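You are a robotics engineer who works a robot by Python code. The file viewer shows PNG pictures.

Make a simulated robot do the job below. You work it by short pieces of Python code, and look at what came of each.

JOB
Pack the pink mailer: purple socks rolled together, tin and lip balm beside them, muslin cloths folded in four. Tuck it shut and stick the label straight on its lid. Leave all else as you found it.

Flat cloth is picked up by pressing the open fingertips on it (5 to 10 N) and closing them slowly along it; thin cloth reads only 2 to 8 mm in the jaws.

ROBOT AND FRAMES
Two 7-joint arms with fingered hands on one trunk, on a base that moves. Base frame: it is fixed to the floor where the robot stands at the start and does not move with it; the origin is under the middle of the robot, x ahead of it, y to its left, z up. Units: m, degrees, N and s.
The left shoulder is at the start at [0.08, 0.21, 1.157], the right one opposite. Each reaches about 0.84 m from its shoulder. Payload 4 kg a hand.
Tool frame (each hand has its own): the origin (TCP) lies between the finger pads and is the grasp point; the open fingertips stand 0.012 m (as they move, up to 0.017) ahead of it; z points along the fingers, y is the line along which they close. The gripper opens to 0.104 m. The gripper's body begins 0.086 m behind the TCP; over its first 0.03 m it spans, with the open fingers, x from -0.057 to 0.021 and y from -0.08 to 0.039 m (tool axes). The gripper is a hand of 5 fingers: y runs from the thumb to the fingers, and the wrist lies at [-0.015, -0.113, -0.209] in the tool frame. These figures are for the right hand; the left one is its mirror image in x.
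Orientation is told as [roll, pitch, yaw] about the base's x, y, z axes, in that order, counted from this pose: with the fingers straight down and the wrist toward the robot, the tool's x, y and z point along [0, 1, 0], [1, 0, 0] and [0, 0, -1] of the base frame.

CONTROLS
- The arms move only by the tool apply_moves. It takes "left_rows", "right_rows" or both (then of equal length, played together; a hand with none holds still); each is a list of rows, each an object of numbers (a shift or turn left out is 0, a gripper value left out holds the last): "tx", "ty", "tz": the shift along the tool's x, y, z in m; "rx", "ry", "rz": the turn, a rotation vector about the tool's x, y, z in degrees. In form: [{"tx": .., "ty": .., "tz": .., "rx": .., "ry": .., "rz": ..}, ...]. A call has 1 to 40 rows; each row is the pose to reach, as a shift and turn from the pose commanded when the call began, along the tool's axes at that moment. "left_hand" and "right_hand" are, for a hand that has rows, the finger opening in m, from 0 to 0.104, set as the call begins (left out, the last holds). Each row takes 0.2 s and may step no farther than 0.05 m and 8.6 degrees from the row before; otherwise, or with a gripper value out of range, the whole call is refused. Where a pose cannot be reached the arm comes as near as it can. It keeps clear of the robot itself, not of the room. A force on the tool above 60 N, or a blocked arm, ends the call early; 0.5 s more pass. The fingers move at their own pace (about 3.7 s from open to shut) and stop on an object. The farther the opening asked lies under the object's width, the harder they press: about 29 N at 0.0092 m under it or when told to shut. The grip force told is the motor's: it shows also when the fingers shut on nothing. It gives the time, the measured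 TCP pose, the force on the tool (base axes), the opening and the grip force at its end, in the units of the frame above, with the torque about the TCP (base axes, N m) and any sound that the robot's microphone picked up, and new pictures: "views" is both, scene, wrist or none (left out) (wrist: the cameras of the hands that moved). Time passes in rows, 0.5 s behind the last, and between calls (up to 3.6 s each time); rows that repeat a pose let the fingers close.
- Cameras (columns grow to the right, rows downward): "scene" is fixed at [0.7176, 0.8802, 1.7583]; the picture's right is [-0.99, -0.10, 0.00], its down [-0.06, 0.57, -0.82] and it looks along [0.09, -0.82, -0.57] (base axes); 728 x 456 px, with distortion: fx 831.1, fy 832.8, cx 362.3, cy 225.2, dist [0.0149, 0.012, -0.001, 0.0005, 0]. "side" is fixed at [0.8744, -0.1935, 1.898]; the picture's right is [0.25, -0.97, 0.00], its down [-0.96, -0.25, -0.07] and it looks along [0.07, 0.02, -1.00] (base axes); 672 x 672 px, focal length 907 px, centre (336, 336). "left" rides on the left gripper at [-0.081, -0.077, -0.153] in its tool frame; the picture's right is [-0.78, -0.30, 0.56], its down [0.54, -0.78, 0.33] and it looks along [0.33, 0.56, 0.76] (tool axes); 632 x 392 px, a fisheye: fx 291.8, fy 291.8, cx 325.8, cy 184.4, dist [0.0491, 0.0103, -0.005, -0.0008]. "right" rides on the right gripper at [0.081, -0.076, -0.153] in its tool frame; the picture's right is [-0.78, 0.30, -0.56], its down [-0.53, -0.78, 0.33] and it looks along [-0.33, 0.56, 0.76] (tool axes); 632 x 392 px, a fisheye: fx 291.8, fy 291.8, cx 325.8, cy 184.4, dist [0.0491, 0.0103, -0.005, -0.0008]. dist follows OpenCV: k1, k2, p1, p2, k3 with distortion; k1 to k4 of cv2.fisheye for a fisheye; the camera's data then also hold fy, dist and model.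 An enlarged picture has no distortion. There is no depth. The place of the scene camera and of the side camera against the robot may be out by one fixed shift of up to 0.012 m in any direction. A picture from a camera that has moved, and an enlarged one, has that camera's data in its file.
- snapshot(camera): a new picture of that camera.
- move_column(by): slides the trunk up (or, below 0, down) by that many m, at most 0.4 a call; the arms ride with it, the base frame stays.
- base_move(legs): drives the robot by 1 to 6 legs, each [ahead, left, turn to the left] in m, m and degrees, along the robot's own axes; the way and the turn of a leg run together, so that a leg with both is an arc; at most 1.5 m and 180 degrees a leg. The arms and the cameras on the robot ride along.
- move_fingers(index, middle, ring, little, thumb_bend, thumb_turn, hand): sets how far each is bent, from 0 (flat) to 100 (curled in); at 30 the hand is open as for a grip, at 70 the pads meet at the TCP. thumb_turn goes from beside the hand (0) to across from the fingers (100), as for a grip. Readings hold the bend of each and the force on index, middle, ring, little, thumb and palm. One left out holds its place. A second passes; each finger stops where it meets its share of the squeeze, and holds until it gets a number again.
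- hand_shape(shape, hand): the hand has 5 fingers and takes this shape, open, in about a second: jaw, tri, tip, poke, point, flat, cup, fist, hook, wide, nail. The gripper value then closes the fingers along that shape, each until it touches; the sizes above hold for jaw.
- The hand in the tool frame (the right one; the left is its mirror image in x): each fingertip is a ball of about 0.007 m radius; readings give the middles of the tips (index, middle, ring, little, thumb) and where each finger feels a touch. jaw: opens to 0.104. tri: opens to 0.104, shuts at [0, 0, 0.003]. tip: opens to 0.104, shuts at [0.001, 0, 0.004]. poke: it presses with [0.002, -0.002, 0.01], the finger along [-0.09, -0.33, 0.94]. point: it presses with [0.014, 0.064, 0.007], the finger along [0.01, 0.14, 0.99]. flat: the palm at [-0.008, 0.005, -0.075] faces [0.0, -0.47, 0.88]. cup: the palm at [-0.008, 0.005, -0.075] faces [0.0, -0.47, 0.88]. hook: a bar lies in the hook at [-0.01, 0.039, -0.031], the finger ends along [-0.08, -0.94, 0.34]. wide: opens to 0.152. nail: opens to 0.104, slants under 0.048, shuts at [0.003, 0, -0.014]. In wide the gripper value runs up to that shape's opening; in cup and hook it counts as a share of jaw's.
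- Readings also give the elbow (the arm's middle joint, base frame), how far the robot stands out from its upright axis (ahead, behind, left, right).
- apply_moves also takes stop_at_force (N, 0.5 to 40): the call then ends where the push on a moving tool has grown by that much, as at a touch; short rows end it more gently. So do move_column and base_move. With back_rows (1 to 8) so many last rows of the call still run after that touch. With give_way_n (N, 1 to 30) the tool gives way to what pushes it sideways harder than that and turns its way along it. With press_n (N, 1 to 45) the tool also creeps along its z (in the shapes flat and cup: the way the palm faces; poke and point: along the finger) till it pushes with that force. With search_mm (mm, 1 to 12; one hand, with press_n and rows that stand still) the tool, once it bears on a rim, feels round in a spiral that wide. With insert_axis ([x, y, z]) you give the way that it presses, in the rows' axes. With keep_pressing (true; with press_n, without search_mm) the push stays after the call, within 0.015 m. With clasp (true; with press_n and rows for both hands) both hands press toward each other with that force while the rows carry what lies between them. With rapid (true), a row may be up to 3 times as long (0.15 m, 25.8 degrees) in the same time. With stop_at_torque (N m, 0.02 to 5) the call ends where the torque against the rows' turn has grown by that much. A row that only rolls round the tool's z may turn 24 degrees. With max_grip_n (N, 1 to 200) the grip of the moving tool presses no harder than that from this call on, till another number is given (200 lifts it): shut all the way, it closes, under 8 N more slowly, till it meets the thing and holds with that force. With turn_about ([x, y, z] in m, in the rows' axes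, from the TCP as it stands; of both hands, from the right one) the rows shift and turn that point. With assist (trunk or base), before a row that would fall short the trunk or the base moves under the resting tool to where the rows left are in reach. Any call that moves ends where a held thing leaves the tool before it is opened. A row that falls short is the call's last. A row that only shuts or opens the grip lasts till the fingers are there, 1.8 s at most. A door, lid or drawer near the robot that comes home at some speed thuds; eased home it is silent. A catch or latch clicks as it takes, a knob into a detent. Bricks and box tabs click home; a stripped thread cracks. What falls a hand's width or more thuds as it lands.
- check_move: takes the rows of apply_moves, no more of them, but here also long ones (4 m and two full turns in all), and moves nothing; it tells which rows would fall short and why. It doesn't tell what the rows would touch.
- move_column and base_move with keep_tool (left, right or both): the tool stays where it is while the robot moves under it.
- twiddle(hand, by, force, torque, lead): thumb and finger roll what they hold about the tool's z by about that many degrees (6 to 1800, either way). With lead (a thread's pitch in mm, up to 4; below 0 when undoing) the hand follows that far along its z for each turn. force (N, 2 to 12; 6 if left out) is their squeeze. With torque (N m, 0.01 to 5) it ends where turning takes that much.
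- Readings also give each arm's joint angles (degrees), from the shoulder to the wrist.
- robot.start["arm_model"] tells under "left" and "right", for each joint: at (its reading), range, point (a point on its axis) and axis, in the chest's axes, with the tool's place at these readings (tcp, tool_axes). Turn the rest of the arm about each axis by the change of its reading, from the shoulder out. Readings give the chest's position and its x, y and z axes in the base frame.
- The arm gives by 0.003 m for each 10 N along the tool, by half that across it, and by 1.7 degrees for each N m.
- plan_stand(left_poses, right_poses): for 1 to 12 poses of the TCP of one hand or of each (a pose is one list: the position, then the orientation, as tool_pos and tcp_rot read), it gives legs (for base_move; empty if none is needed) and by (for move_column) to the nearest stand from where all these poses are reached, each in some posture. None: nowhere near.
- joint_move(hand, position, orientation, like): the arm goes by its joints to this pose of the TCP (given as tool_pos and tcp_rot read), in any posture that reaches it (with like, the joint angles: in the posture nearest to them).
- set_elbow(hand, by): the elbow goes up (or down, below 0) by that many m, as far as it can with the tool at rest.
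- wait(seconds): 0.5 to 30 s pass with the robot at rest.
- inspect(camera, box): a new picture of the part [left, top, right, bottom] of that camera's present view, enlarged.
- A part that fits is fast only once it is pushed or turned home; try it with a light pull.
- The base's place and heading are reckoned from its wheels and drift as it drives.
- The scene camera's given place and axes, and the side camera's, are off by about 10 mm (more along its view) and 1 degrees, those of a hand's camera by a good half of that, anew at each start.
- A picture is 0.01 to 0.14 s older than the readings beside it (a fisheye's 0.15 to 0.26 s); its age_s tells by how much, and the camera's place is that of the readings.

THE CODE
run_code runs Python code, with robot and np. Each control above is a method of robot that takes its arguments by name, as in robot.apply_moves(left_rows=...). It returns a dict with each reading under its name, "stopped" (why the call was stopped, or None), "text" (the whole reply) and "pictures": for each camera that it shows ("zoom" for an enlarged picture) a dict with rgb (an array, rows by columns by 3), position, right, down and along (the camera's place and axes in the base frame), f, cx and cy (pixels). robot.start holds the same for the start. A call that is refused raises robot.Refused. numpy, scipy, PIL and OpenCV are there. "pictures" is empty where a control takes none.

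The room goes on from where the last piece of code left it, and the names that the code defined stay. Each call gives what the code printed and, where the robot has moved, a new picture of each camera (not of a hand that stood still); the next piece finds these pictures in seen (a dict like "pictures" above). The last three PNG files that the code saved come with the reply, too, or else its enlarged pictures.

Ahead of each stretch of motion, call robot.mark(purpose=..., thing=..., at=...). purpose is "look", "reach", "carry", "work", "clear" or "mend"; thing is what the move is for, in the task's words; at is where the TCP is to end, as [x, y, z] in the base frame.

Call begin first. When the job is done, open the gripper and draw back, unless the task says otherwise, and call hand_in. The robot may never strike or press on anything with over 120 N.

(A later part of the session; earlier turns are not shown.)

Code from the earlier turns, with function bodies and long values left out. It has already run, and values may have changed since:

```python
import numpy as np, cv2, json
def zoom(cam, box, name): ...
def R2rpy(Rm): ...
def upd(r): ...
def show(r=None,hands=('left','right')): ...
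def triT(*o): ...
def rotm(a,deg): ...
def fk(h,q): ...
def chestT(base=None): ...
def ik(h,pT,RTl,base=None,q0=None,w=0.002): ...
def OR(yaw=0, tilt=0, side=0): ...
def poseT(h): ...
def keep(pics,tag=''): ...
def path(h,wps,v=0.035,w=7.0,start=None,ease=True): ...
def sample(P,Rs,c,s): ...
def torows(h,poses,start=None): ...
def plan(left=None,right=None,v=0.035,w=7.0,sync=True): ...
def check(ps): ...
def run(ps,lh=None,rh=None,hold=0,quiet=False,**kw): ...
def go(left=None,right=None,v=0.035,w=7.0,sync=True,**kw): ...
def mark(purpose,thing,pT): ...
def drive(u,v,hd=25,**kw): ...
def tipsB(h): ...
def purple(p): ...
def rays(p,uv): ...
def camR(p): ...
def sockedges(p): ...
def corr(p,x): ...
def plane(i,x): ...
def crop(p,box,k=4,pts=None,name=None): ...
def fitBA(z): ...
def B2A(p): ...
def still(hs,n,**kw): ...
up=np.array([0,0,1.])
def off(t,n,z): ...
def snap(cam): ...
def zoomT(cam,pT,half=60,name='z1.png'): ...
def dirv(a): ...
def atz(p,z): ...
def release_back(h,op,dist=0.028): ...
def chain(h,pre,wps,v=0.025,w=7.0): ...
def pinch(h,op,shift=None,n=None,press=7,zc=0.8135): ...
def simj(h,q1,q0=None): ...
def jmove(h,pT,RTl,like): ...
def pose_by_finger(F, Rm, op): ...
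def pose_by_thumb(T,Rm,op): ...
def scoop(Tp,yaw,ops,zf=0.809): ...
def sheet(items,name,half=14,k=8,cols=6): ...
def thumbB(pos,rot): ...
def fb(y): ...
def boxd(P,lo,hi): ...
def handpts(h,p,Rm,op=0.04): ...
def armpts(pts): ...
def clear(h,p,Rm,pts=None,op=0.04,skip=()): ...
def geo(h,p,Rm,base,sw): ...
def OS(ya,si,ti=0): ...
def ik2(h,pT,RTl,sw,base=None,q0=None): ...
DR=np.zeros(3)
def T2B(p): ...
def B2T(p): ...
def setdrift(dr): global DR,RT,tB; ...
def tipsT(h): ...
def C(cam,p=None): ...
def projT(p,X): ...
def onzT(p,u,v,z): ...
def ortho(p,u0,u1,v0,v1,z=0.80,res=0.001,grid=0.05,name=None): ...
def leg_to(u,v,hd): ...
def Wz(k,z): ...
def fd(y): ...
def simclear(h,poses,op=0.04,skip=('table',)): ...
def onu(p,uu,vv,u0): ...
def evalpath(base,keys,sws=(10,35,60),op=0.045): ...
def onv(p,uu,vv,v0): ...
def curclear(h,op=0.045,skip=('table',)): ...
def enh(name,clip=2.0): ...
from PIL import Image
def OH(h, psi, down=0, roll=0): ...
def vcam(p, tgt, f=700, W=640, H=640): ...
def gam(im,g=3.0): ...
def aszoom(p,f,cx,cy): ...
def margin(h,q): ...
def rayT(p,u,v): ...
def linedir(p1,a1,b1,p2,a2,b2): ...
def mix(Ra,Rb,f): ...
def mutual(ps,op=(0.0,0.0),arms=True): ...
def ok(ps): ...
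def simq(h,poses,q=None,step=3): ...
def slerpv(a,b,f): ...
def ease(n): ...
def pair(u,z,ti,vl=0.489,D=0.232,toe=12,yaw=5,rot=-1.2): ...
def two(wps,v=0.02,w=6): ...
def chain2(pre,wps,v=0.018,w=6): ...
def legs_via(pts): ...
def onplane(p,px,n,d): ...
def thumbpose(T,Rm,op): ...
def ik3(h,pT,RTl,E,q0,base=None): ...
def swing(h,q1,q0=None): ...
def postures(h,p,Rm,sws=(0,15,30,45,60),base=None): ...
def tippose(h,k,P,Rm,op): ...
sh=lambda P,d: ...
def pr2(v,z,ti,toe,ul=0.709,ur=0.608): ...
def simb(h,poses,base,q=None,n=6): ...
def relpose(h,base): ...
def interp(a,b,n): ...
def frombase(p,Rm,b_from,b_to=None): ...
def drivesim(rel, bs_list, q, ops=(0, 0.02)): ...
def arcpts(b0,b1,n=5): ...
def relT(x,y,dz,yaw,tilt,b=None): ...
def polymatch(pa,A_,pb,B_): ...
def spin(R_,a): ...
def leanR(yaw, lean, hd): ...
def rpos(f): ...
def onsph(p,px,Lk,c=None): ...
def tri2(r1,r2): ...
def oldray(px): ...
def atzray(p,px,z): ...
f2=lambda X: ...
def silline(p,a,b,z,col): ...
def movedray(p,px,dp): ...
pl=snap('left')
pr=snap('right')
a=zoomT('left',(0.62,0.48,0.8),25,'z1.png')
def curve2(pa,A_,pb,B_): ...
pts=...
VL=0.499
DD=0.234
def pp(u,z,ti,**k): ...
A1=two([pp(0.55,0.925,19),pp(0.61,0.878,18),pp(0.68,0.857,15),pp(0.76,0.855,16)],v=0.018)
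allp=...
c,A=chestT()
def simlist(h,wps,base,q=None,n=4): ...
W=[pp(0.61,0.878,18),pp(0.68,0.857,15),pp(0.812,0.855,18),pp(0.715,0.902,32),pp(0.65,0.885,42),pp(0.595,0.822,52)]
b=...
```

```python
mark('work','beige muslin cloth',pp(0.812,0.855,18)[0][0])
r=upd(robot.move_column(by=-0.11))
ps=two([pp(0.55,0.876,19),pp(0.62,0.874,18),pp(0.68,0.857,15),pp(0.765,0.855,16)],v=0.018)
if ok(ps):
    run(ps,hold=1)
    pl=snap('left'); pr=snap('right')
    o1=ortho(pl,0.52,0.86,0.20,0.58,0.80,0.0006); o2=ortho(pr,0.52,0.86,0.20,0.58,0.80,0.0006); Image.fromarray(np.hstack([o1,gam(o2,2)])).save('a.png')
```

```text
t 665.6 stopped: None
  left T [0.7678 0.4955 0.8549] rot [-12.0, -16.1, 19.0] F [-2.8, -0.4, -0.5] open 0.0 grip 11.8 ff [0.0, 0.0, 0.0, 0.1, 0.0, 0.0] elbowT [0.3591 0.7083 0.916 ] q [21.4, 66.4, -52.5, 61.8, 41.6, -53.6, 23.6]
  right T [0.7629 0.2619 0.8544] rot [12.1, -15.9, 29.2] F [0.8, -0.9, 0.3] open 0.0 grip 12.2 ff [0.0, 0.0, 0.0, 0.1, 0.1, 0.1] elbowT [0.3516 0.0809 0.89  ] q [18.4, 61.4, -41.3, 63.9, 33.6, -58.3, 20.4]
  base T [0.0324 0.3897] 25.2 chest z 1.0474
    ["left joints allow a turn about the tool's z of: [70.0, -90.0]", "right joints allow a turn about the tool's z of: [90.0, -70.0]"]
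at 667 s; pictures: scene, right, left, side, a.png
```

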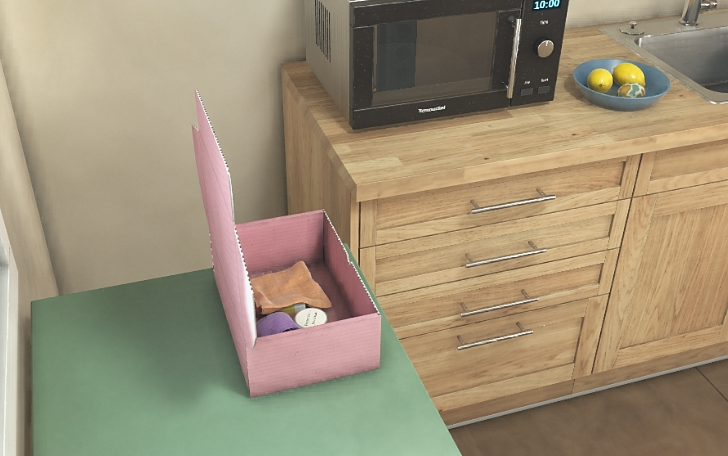

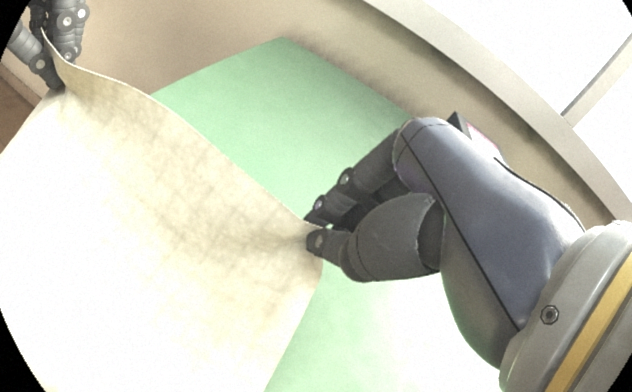

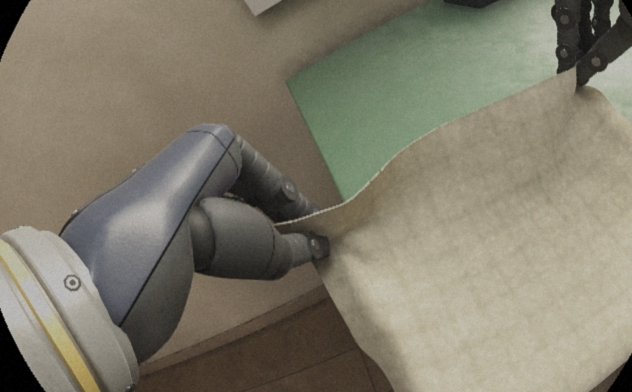

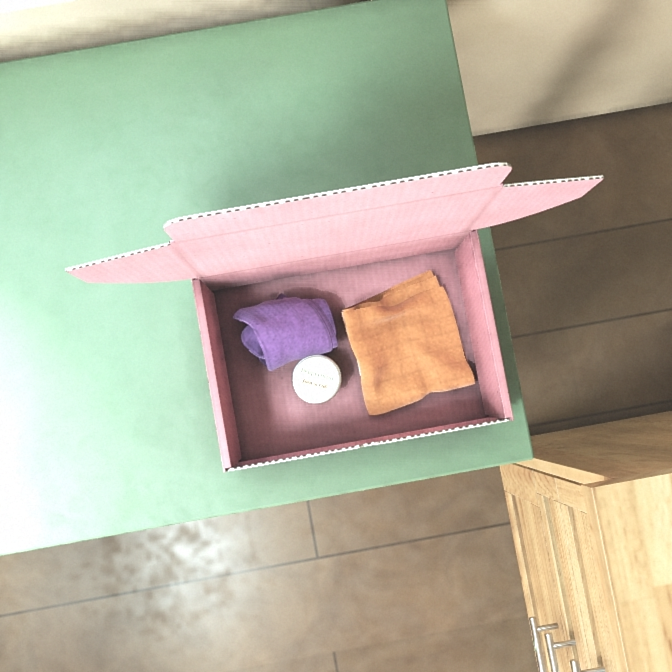

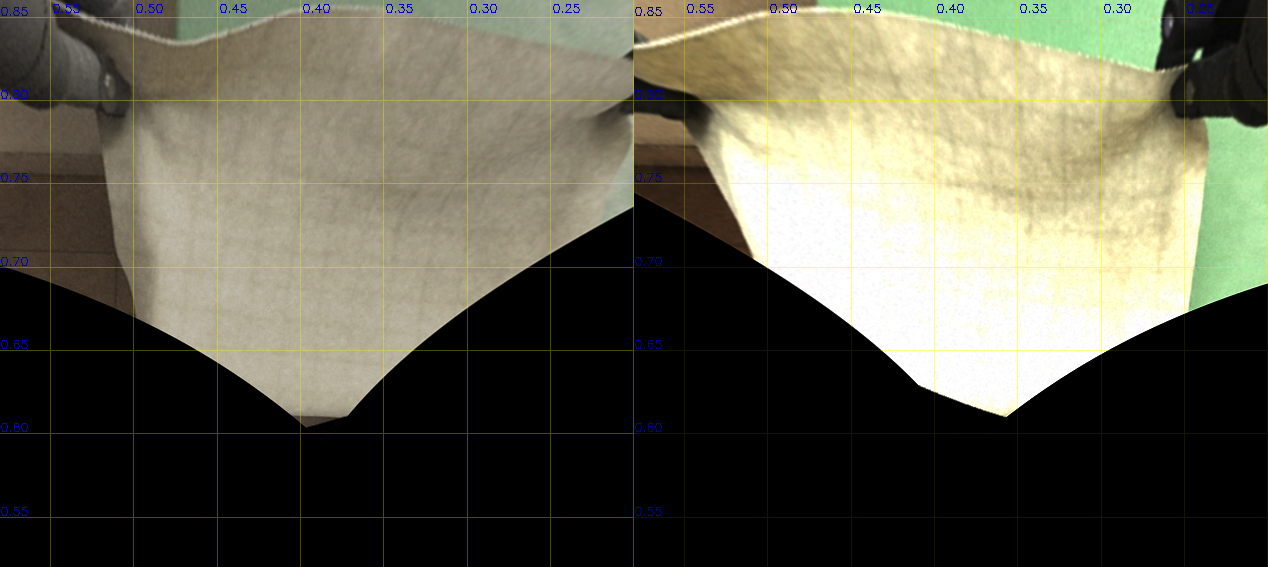

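```python
def ppd(u,z,ti,du=0.008,**k):
    (a,Ra),(b,Rb)=pp(u,z,ti,**k); return (a-np.array([du/2,0,0]),Ra),(b+np.array([du/2,0,0]),Rb)
ps=two([ppd(0.808,0.855,18)],v=0.012)
pre={h:ps[h]+[ps[h][-1]] for h in ps}
ps=chain2(pre,[ppd(0.775,0.885,22),ppd(0.715,0.902,32,du=0.004),ppd(0.665,0.892,40,du=0)],v=0.016,w=5)
print(len(ps['left']))
if ok(ps):
    run(ps,hold=1)
    zl=C('left',zoom('left',[280,100,632,392],'z2.png')); zr=C('right',zoom('right',[0,100,352,392],'z1.png'))
    o1=ortho(zl,0.54,0.76,0.20,0.56,0.80,0.0006); o2=ortho(zr,0.54,0.76,0.20,0.56,0.80,0.0006); Image.fromarray(np.hstack([o1,gam(o2,2)])).save('a.png')
```

```text
18
t 670.7 stopped: None
  left T [0.6678 0.498  0.892 ] rot [-12.2, -40.0, 19.2] F [-2.5, -0.4, -0.7] open 0.0 grip 12.4 ff [0.1, 0.0, 0.0, 0.0, 0.0, 0.0] elbowT [0.2495 0.7266 0.814 ] q [39.1, 40.8, -57.4, 101.1, 15.4, -44.4, 30.5]
  right T [0.6628 0.2646 0.8918] rot [12.0, -40.2, 28.6] F [0.7, 0.5, 2.8] open 0.0 grip 11.9 ff [0.0, 0.0, 0.1, 0.1, 0.0, 0.0] elbowT [0.2367 0.0786 0.792 ] q [32.3, 34.1, -46.7, 102.8, 11.9, -47.5, 24.1]
  base T [0.0324 0.3897] 25.2 chest z 1.0479
    ["left joints allow a turn about the tool's z of: [30.0, -210.0]", "right joints allow a turn about the tool's z of: [210.0, -210.0]"]
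at 671 s; pictures: scene, right, left, side, z2.png, z1.png, a.png
```

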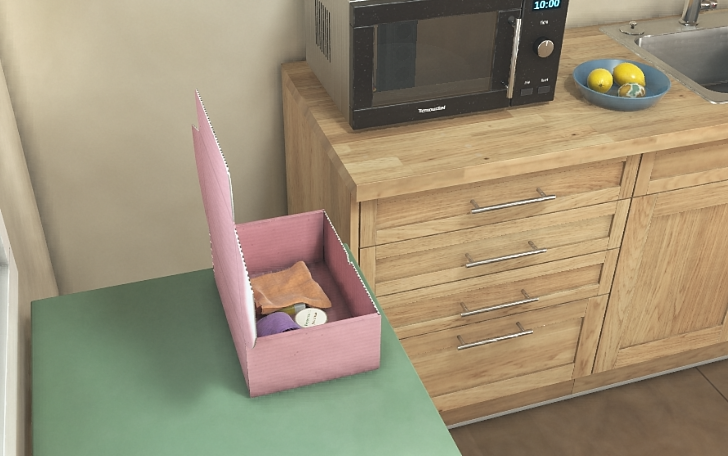

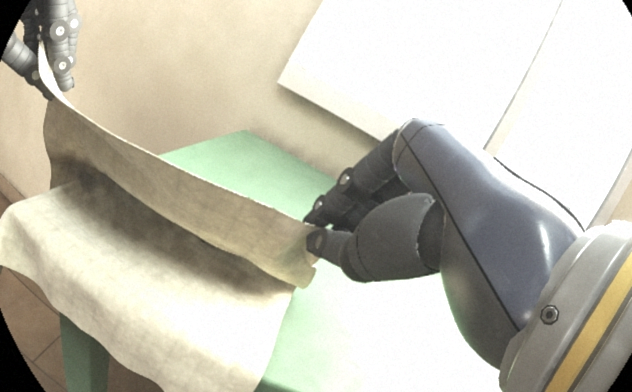

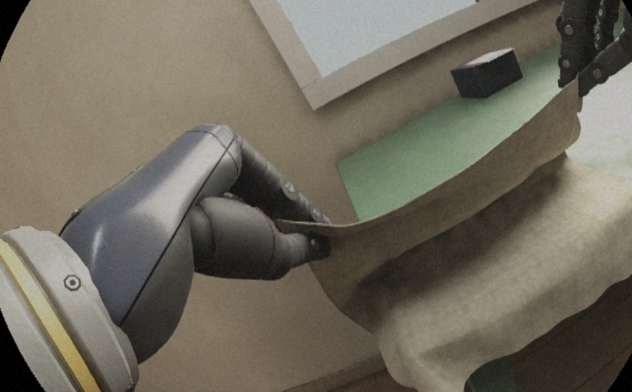

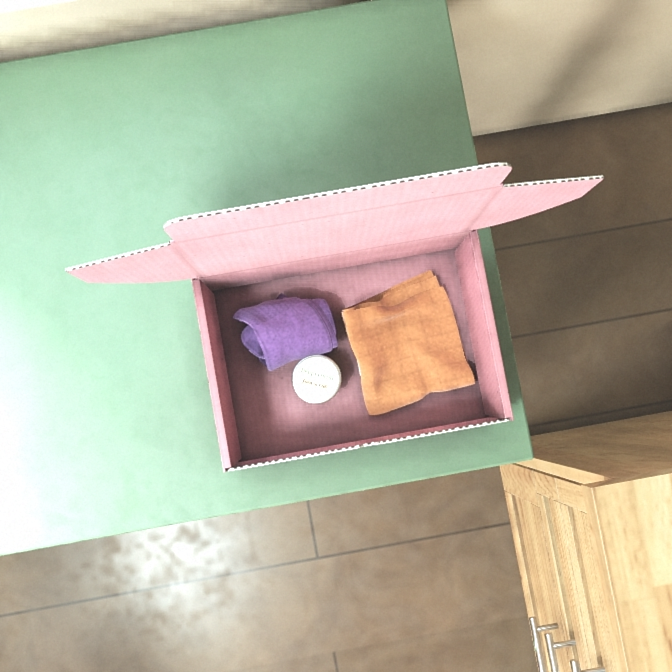

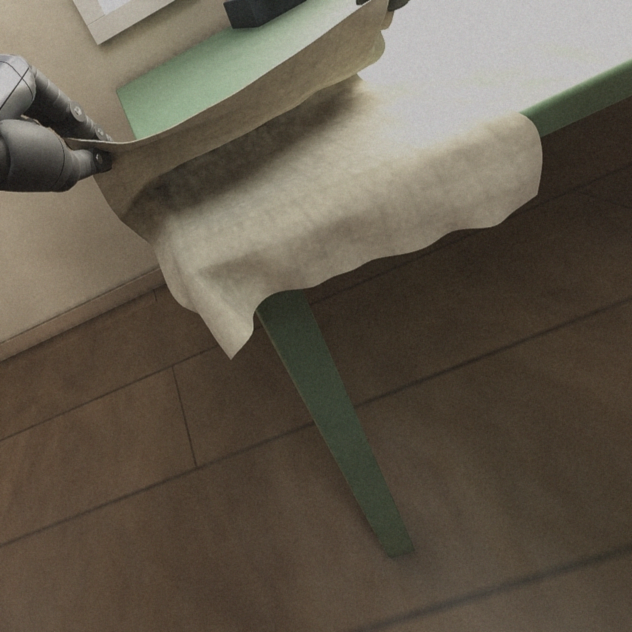

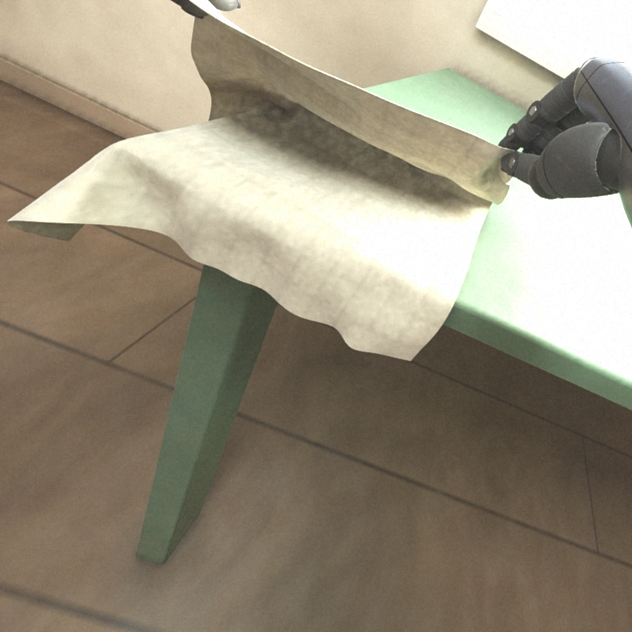

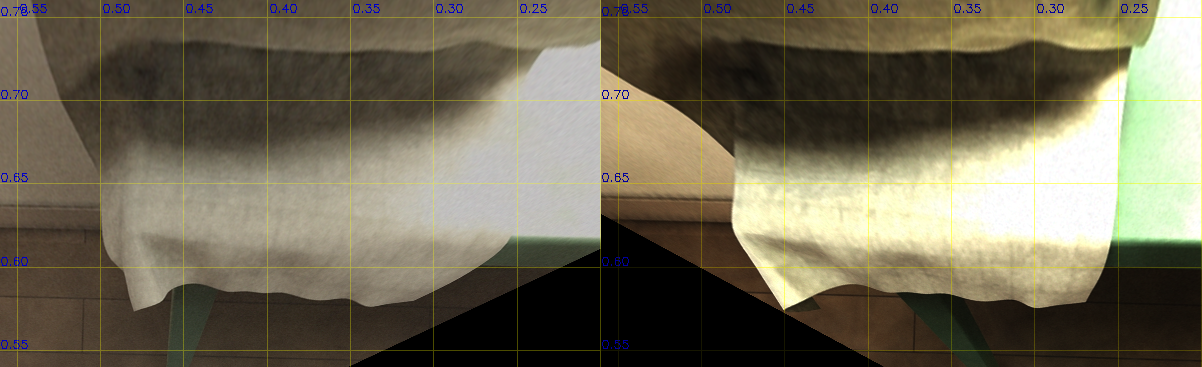

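```python
for nm,a,b in [('left corner',(232,358),(8,221)),('right corner',(537,196),(413,360)),('bump',(493,226),(355,350)),('right side at edge',(520,113),(455,300))]:
    print(nm,triT((zl,*a),(zr,*b)))
curve2(zl,[(255,310),(290,291),(340,272),(400,255),(440,236)],zr,[(8,221),(100,225),(160,232),(200,265),(260,288),(290,313),(335,330),(355,350),(413,360)])
print(onzT(zr,470,245,0.802),onzT(zr,490,208,0.802))
for h in('left','right'):
    z=zoomT(h,poseT(h)[0],50,'z1.png' if h=='left' else 'z2.png')
```

```text
left corner (array([0.5906, 0.482 , 0.7645]), [0.0003, 0.0003])
right corner (array([0.6105, 0.2573, 0.7385]), [0.0003, 0.0003])
bump (array([0.6034, 0.2974, 0.743 ]), [0.0006, 0.0006])
right side at edge (array([0.6173, 0.2542, 0.7997]), [0.0006, 0.0006])
(255, 310) [[0.612, 0.454, 0.755], [0.637, 0.452, 0.708]]
(290, 291) [[0.598, 0.432, 0.781], [0.611, 0.428, 0.759]]
(340, 272) [[0.578, 0.413, 0.815], [0.594, 0.402, 0.784]]
(400, 255) [[0.56, 0.401, 0.842], [0.605, 0.356, 0.754]]
(440, 236) [[0.554, 0.392, 0.853], [0.59, 0.348, 0.784]]
[0.6617 0.2545 0.802 ] [0.7182 0.2433 0.802 ]
at 671 s; pictures: z1.png, z2.png
```

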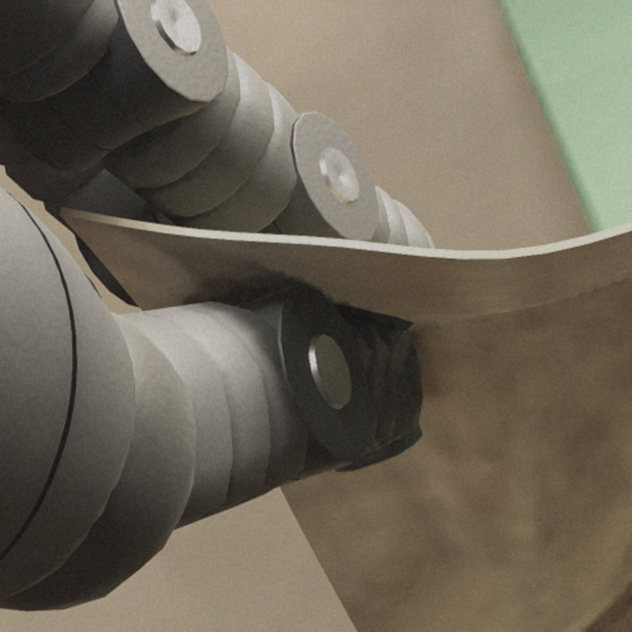

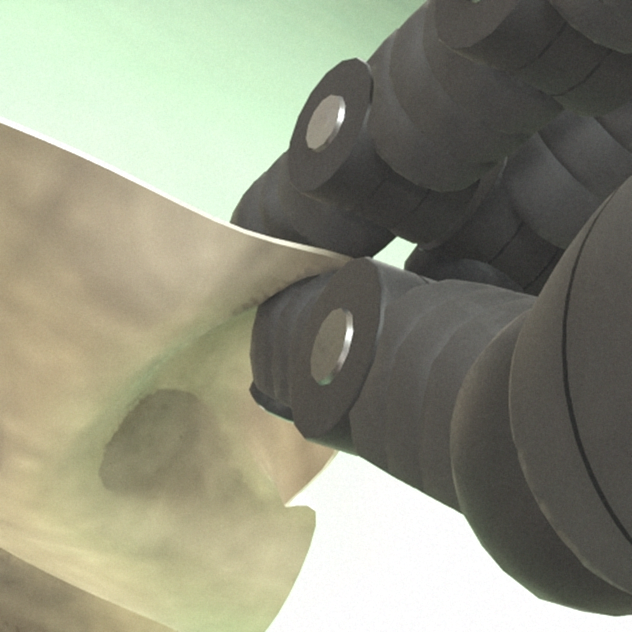

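```python
def intool(h,p,px,y=0.0):
    P,Rm=poseT(h); o,d=rayT(p,*px); ot,dt=(o-P)@Rm,d@Rm; return (ot+dt*(y-ot[1])/dt[1]).round(4)
za=zoomT('left',poseT('left')[0],50,'z1.png'); zb=zoomT('right',poseT('right')[0],50,'z2.png')
for px in [(60,208),(200,232),(330,242),(450,253)]: print('L',px,intool('left',za,px),intool('left',za,px,0.004))
for px in [(345,258),(240,228),(120,170),(335,452),(288,503)]: print('R',px,intool('right',zb,px),intool('right',zb,px,0.003))
zc=zoomT('right',poseT('left')[0],40,'z1.png'); zd=zoomT('left',poseT('right')[0],40,'z2.png')
print(projT(zc,poseT('left')[0]),projT(zd,poseT('right')[0]))
```

```text
L (60, 208) [-0.0014  0.     -0.042 ] [ 0.0027  0.004  -0.0365]
L (200, 232) [-0.0044  0.     -0.026 ] [-0.0004  0.004  -0.0197]
L (330, 242) [-0.0092  0.     -0.011 ] [-0.0054  0.004  -0.004 ]
L (450, 253) [-0.0139  0.      0.0049] [-0.0103  0.004   0.0126]
R (345, 258) [ 0.0054  0.     -0.0114] [ 0.0026  0.003  -0.0059]
R (240, 228) [ 0.0144  0.     -0.005 ] [0.012  0.003  0.0008]
R (120, 170) [ 0.0274  0.     -0.0018] [0.0254 0.003  0.004 ]
R (335, 452) [-0.024   0.      0.0315] [-0.0279  0.003   0.0387]
R (288, 503) [-0.0322  0.      0.0544] [-0.0364  0.003   0.0625]
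[[387.7207 360.7999]] [[259.547  355.1951]]
at 671 s; pictures: z1.png, z2.png
```

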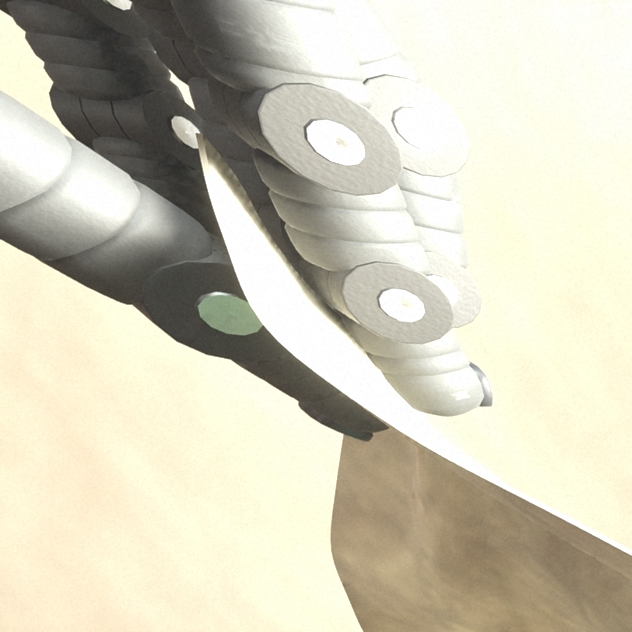

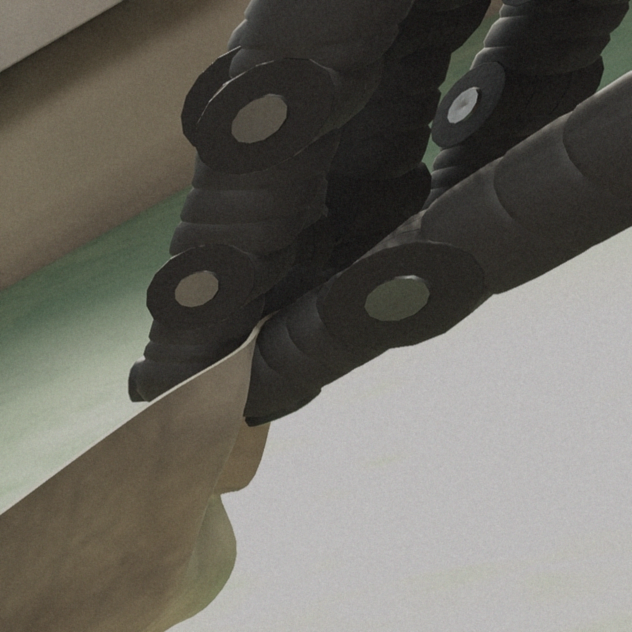

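```python
Xc,e=triT((za,60,208),(zc,200,135)); P,Rm=poseT('left'); print(((Xc-P)@Rm).round(4),e)
def ppl(ul,ur,z,ti,**k):
    (a,Ra),(b,Rb)=pp((ul+ur)/2,z,ti,**k); return (np.array([ul,a[1],a[2]]),Ra),(np.array([ur,b[1],b[2]]),Rb)
ps=two([ppl(0.725,0.73,0.895,30),ppl(0.78,0.795,0.875,22),ppl(0.809,0.832,0.855,18)],v=0.018,w=5)
pre={h:ps[h]+[ps[h][-1]] for h in ps}
ps=chain2(pre,[ppl(0.78,0.79,0.885,22),ppl(0.725,0.72,0.902,32),ppl(0.675,0.66,0.888,41)],v=0.018,w=5)
print(len(ps['left']))
if ok(ps):
    mark('mend','beige muslin cloth',ps['left'][-1][0]); run(ps,hold=1)
    zl=C('left',zoom('left',[280,100,632,392],'z2.png')); zr=C('right',zoom('right',[0,100,352,392],'z1.png'))
    o1=ortho(zl,0.54,0.76,0.20,0.56,0.80,0.0006); o2=ortho(zr,0.54,0.76,0.20,0.56,0.80,0.0006); Image.fromarray(np.hstack([o1,gam(o2,2)])).save('a.png')
```

```text
[ 0.0019  0.003  -0.0375] [0.0003, 0.0003]
24
t 676.4 stopped: None
  left T [0.6749 0.4979 0.888 ] rot [-12.0, -40.7, 19.0] F [-2.6, -0.5, -1.4] open 0.0 grip 11.9 ff [0.1, 0.0, 0.0, 0.0, 0.0, 0.0] elbowT [0.2499 0.7275 0.815 ] q [39.1, 41.2, -58.2, 99.3, 14.9, -42.1, 31.0]
  right T [0.66   0.2635 0.8879] rot [11.8, -40.8, 29.0] F [1.3, 2.1, -0.2] open 0.0 grip 11.7 ff [0.1, 0.1, 0.0, 0.0, 0.0, 0.0] elbowT [0.2308 0.0802 0.788 ] q [33.1, 32.7, -46.8, 103.2, 12.1, -46.2, 22.7]
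  base T [0.0324 0.3897] 25.2 chest z 1.0473
    ["left joints allow a turn about the tool's z of: [30.0, -210.0]", "right joints allow a turn about the tool's z of: [210.0, -210.0]"]
at 676 s; pictures: scene, right, left, side, z2.png, z1.png, a.png
```

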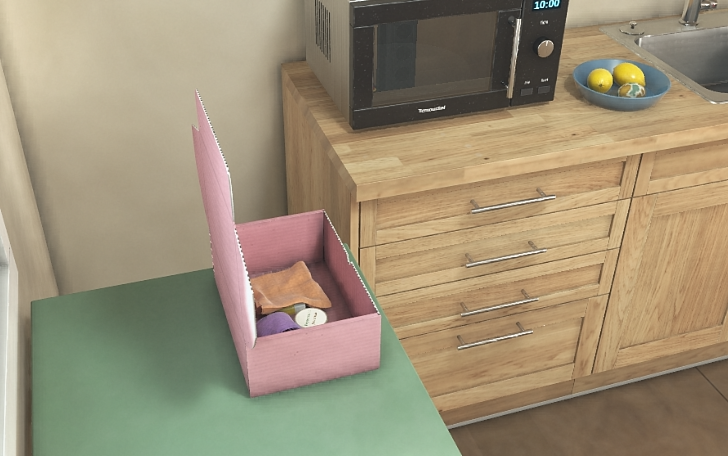

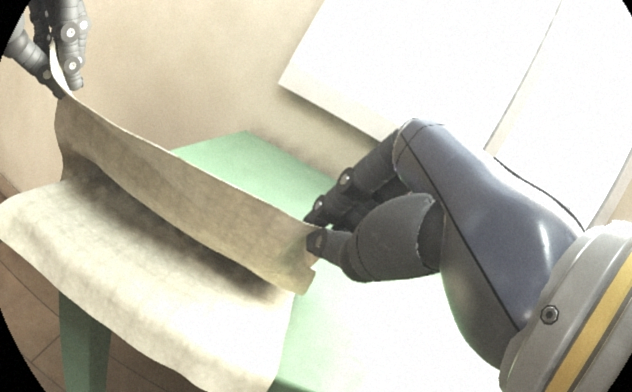

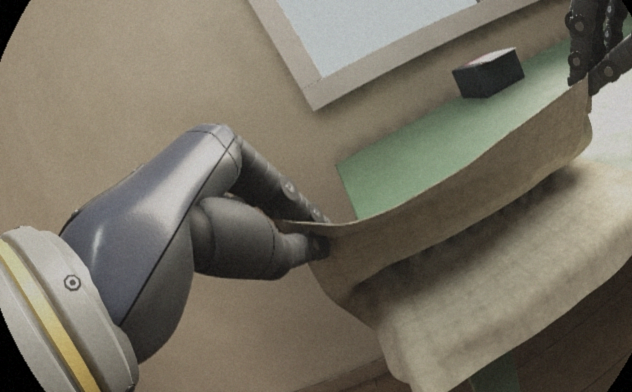

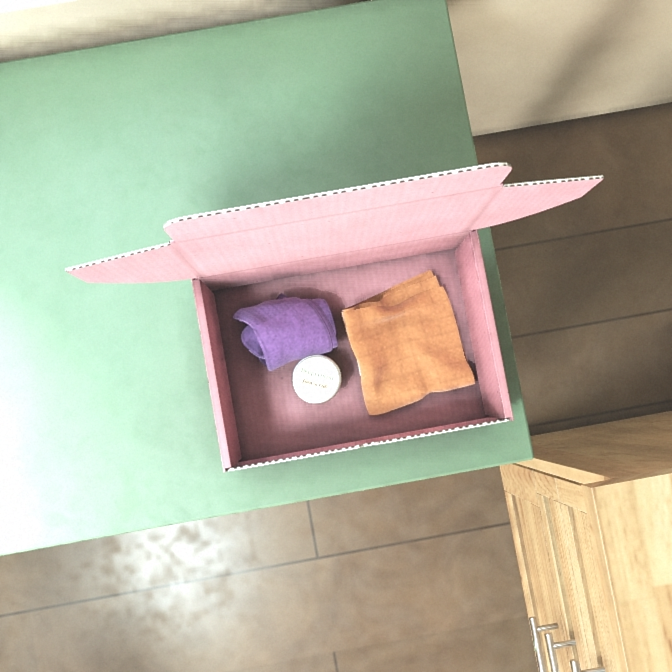

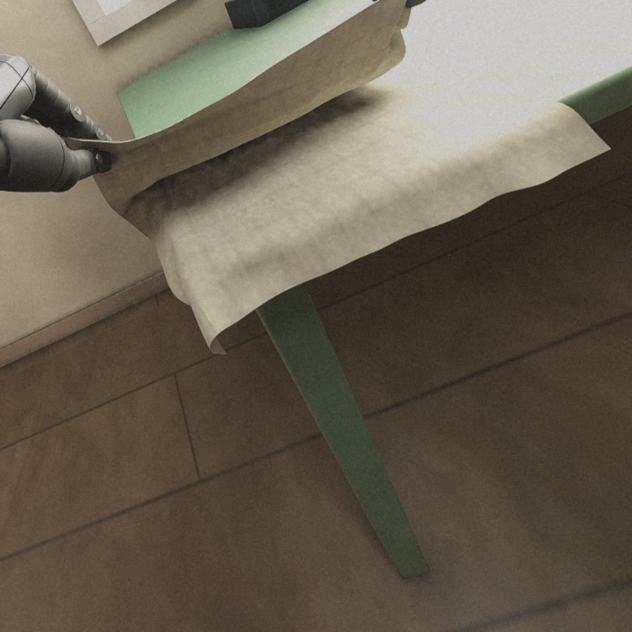

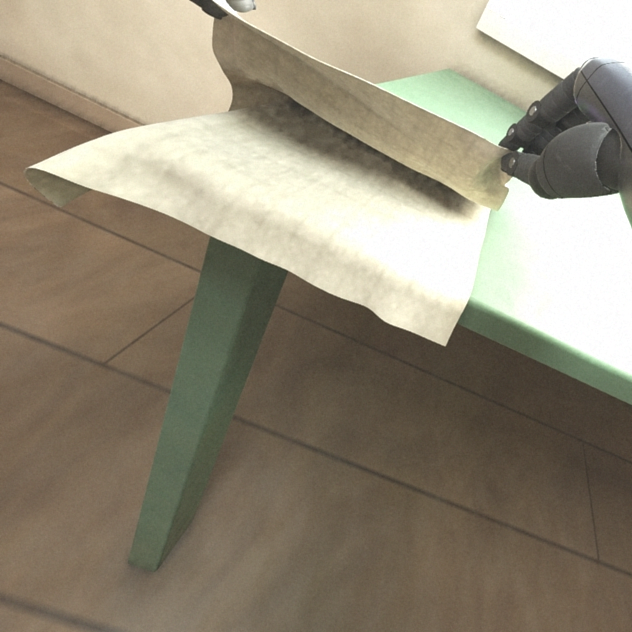

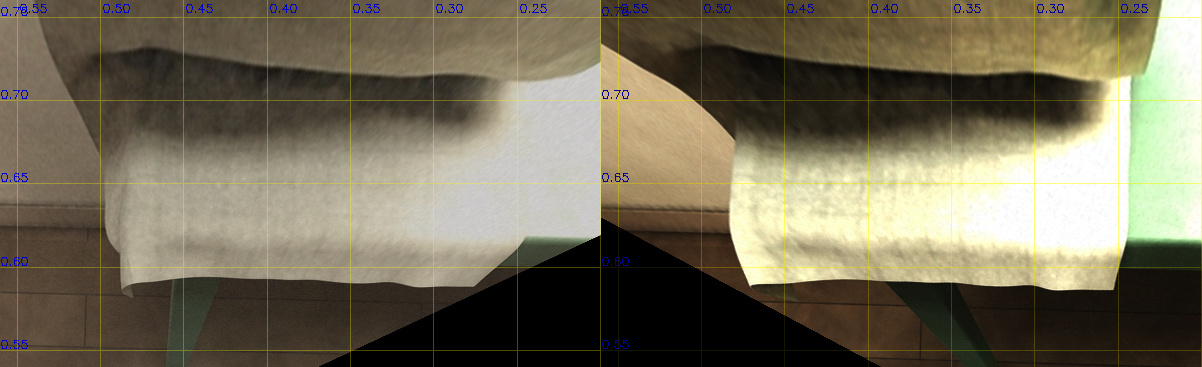

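```python
for nm,a,b in [('left corner',(226,353),(62,207)),('crest',(212,350),(26,172)),('right corner',(611,148),(446,346)),('bump',(530,188),(385,321)),('right side at edge',(560,103),(470,298))]:
    print(nm,triT((zl,*a),(zr,*b)))
curve2(zl,[(245,313),(290,288),(340,268),(400,240),(450,220)],zr,[(26,172),(90,190),(165,213),(210,236),(290,272),(330,292),(365,306),(385,321),(446,346)])
print(onzT(zr,480,250,0.802),onzT(zr,490,212,0.802))
```

```text
left corner (array([0.6066, 0.4852, 0.7505]), [0.0001, 0.0001])
crest (array([0.597 , 0.4889, 0.7798]), [0.0012, 0.0012])
right corner (array([0.6023, 0.245 , 0.7737]), [0.0003, 0.0003])
bump (array([0.6038, 0.2879, 0.7707]), [0.0002, 0.0002])
right side at edge (array([0.6183, 0.2434, 0.7978]), [0.0001, 0.0001])
(245, 313) [[0.612, 0.462, 0.766]]
(290, 288) [[0.606, 0.431, 0.78], [0.607, 0.431, 0.778], [0.633, 0.423, 0.732]]
(340, 268) [[0.588, 0.411, 0.808], [0.597, 0.405, 0.792], [0.605, 0.4, 0.777]]
(400, 240) [[0.634, 0.335, 0.726], [0.678, 0.292, 0.648], [0.719, 0.252, 0.575]]
(450, 220) [[0.591, 0.351, 0.799], [0.638, 0.292, 0.715], [0.654, 0.271, 0.686]]
[0.6557 0.2448 0.802 ] [0.706  0.2426 0.802 ]
at 676 s; pictures: none, as the robot has not moved
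```

```python
LAY=ppl(0.619,0.597,0.819,51,D=0.236)
ps=two([ppl(0.64,0.62,0.858,47,D=0.235),LAY],v=0.012,w=4)
for h in ps: print(simq(h,ps[h]))
if ok(ps):
    mark('work','beige muslin cloth',LAY[0][0]); run(ps,hold=1)
    zl=C('left',zoom('left',[280,60,632,392],'z2.png')); zr=C('right',zoom('right',[0,60,352,392],'z1.png'))
```

```text
[[39, 40, -59, 99, 14, -41, 31], [46, 29, -63, 103, 8, -33, 27], [56, 20, -70, 104, 7, -23, 19], [63, 16, -77, 103, 8, -17, 15]]
[[34, 31, -47, 103, 12, -44, 22], [40, 19, -51, 108, 10, -35, 14], [49, 7, -56, 108, 17, -25, -2], [52, 0, -56, 107, 29, -21, -19]]
t 678.6 stopped: None
  left T [0.6198 0.4991 0.8194] rot [-12.1, -51.0, 19.0] F [-3.5, 1.0, -1.6] open 0.0 grip 12.6 ff [0.1, 0.0, 0.1, 0.0, 0.0, 0.0] elbowT [0.1296 0.6714 0.757 ] q [63.9, 15.5, -77.2, 103.1, 10.4, -17.4, 12.7]
  right T [0.5973 0.263  0.8192] rot [12.0, -51.1, 29.2] F [0.7, 0.6, 1.6] open 0.0 grip 11.9 ff [0.0, 0.0, 0.1, 0.0, 0.0, 0.1] elbowT [0.0934 0.1735 0.747 ] q [54.6, 0.1, -57.9, 107.7, 29.7, -21.5, -20.6]
  base T [0.0324 0.3897] 25.2 chest z 1.0474
    ["left joints allow a turn about the tool's z of: [100.0, -160.0]", "right joints allow a turn about the tool's z of: [0.0, -310.0]"]
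at 679 s; pictures: scene, right, left, side, z2.png, z1.png
```

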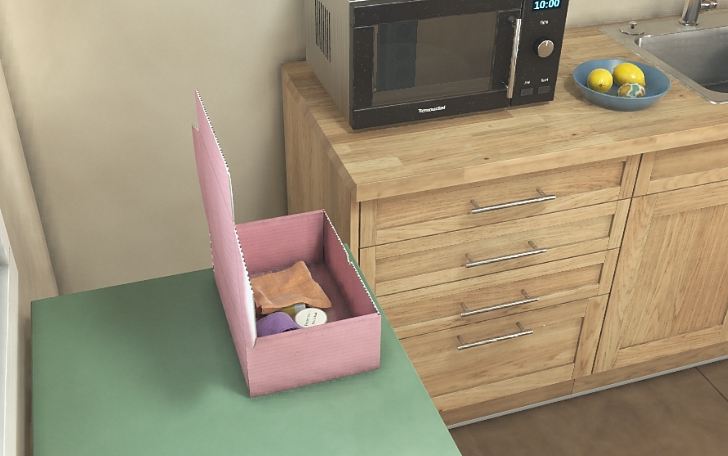

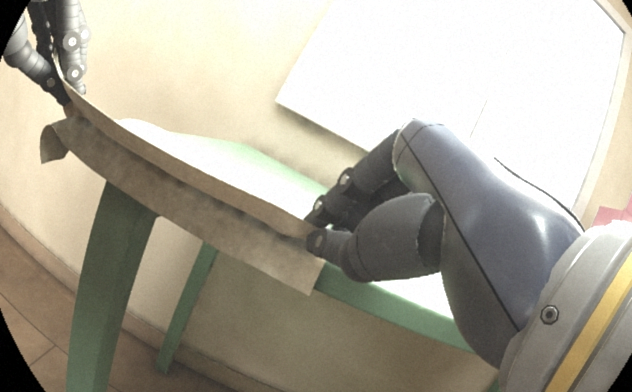

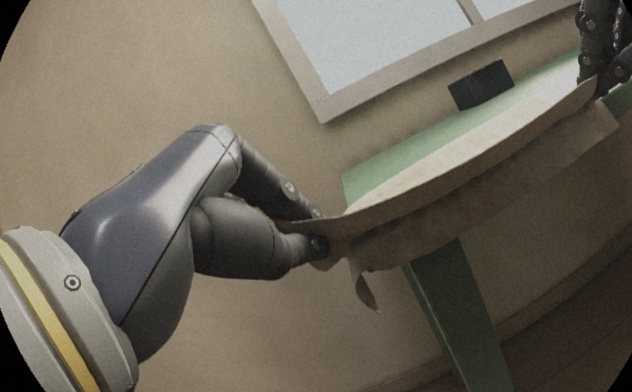

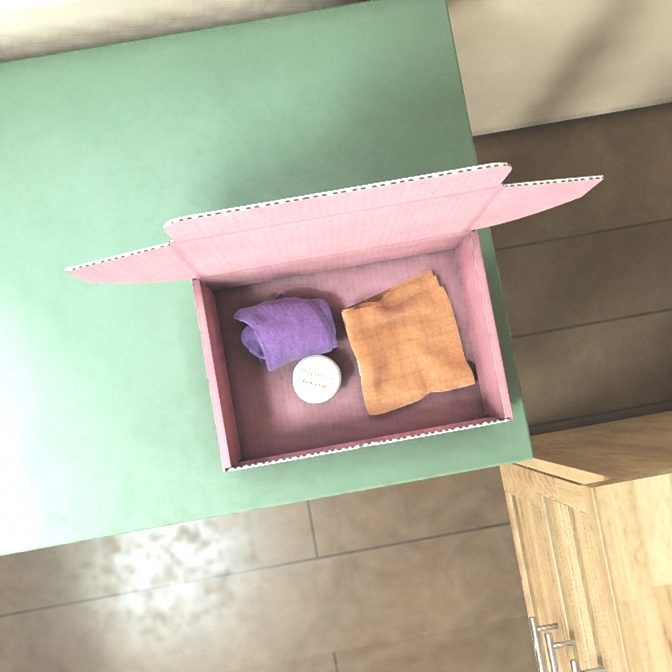

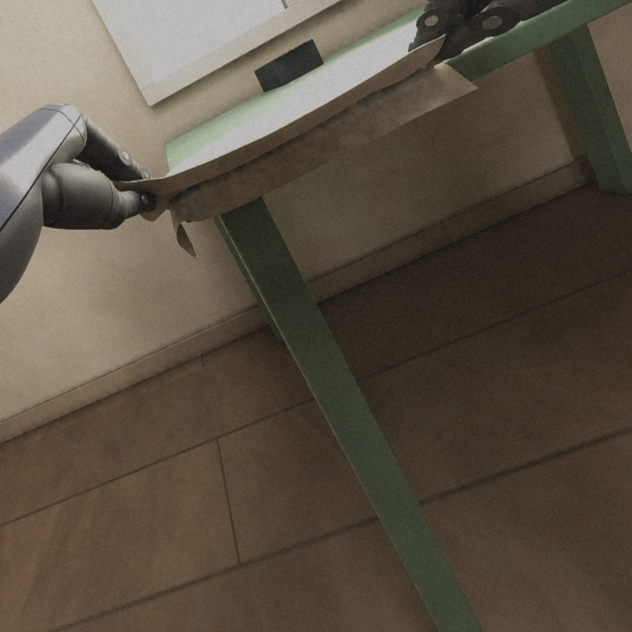

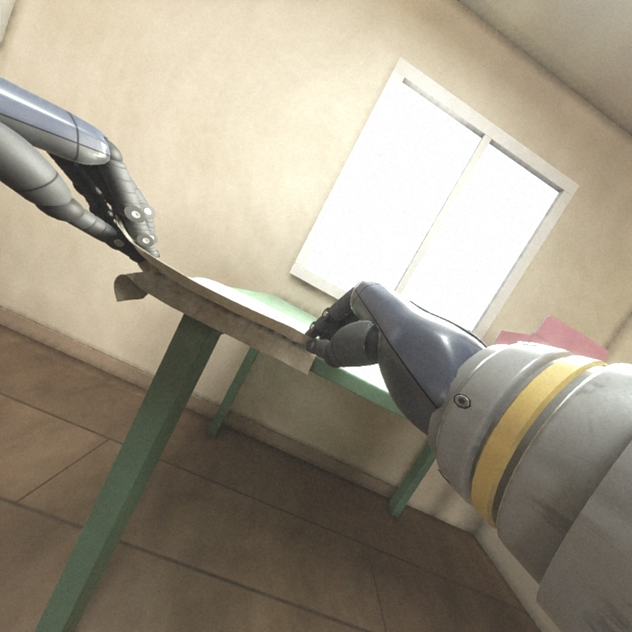

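```python
pre={}
for h in('left','right'):
    p,Rm=poseT(h); z=Rm[:,2]; pre[h]=[(p+up*0.002,Rm),(p+up*0.004,Rm),(p+up*0.005-z*0.006,Rm),(p+up*0.004-z*0.016,Rm),(p+up*0.002-z*0.028,Rm)]
ps=chain2(pre,[ppl(0.575,0.555,0.853,47,D=0.25),ppl(0.53,0.52,0.93,36,D=0.29,vl=0.535,toe=8)],v=0.02,w=5)
for h in ps: print(simq(h,ps[h]))
if ok(ps):
    mark('clear','beige muslin cloth',ps['left'][-1][0]); run(ps,lh=0.024,rh=0.022,hold=1)
    zl=zoomT('left',(0.64,0.40,0.79),110,'z2.png'); zr=zoomT('right',(0.64,0.36,0.79),120,'z1.png')
    o1=ortho(zl,0.54,0.76,0.20,0.56,0.803,0.0006); o2=ortho(zr,0.54,0.76,0.20,0.56,0.803,0.0006); Image.fromarray(np.hstack([o1,gam(o2,2)])).save('a.png')
```

```text
[[62, 16, -75, 103, 10, -18, 14], [67, 15, -80, 107, 12, -20, 12], [73, 13, -84, 116, 11, -31, 11], [63, 24, -73, 126, 12, -52, 21], [57, 37, -63, 131, 20, -69, 29], [57, 37, -63, 131, 20, -69, 29]]
[[54, 1, -58, 107, 29, -22, -19], [55, -1, -56, 111, 31, -25, -22], [57, -4, -55, 120, 26, -36, -18], [51, 10, -56, 129, 11, -55, 8], [42, 27, -51, 133, 11, -75, 22], [42, 27, -51, 133, 11, -75, 22]]
t 682.5 stopped: None
  left T [0.5297 0.5378 0.9292] rot [-7.6, -36.3, 18.7] F [-2.5, 0.5, -1.3] open 0.0241 grip 0.1 ff [0.0, 0.0, 0.0, 0.1, 0.0, 0.0] elbowT [0.1886 0.7475 0.8   ] q [57.9, 36.0, -63.8, 131.8, 19.7, -69.0, 27.8]
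  right T [0.5192 0.247  0.9296] rot [8.0, -35.9, 29.2] F [1.2, 0.0, 0.5] open 0.0235 grip 0.0 ff [0.0, 0.0, 0.0, 0.1, 0.0, 0.0] elbowT [0.1946 0.0596 0.783 ] q [47.4, 30.0, -57.6, 134.1, 11.3, -75.0, 26.9]
  base T [0.0324 0.3897] 25.2 chest z 1.0478
    ["left joints allow a turn about the tool's z of: [240.0, -60.0]", "right joints allow a turn about the tool's z of: [190.0, -240.0]"]
at 682 s; pictures: scene, right, left, side, z2.png, z1.png, a.png
```

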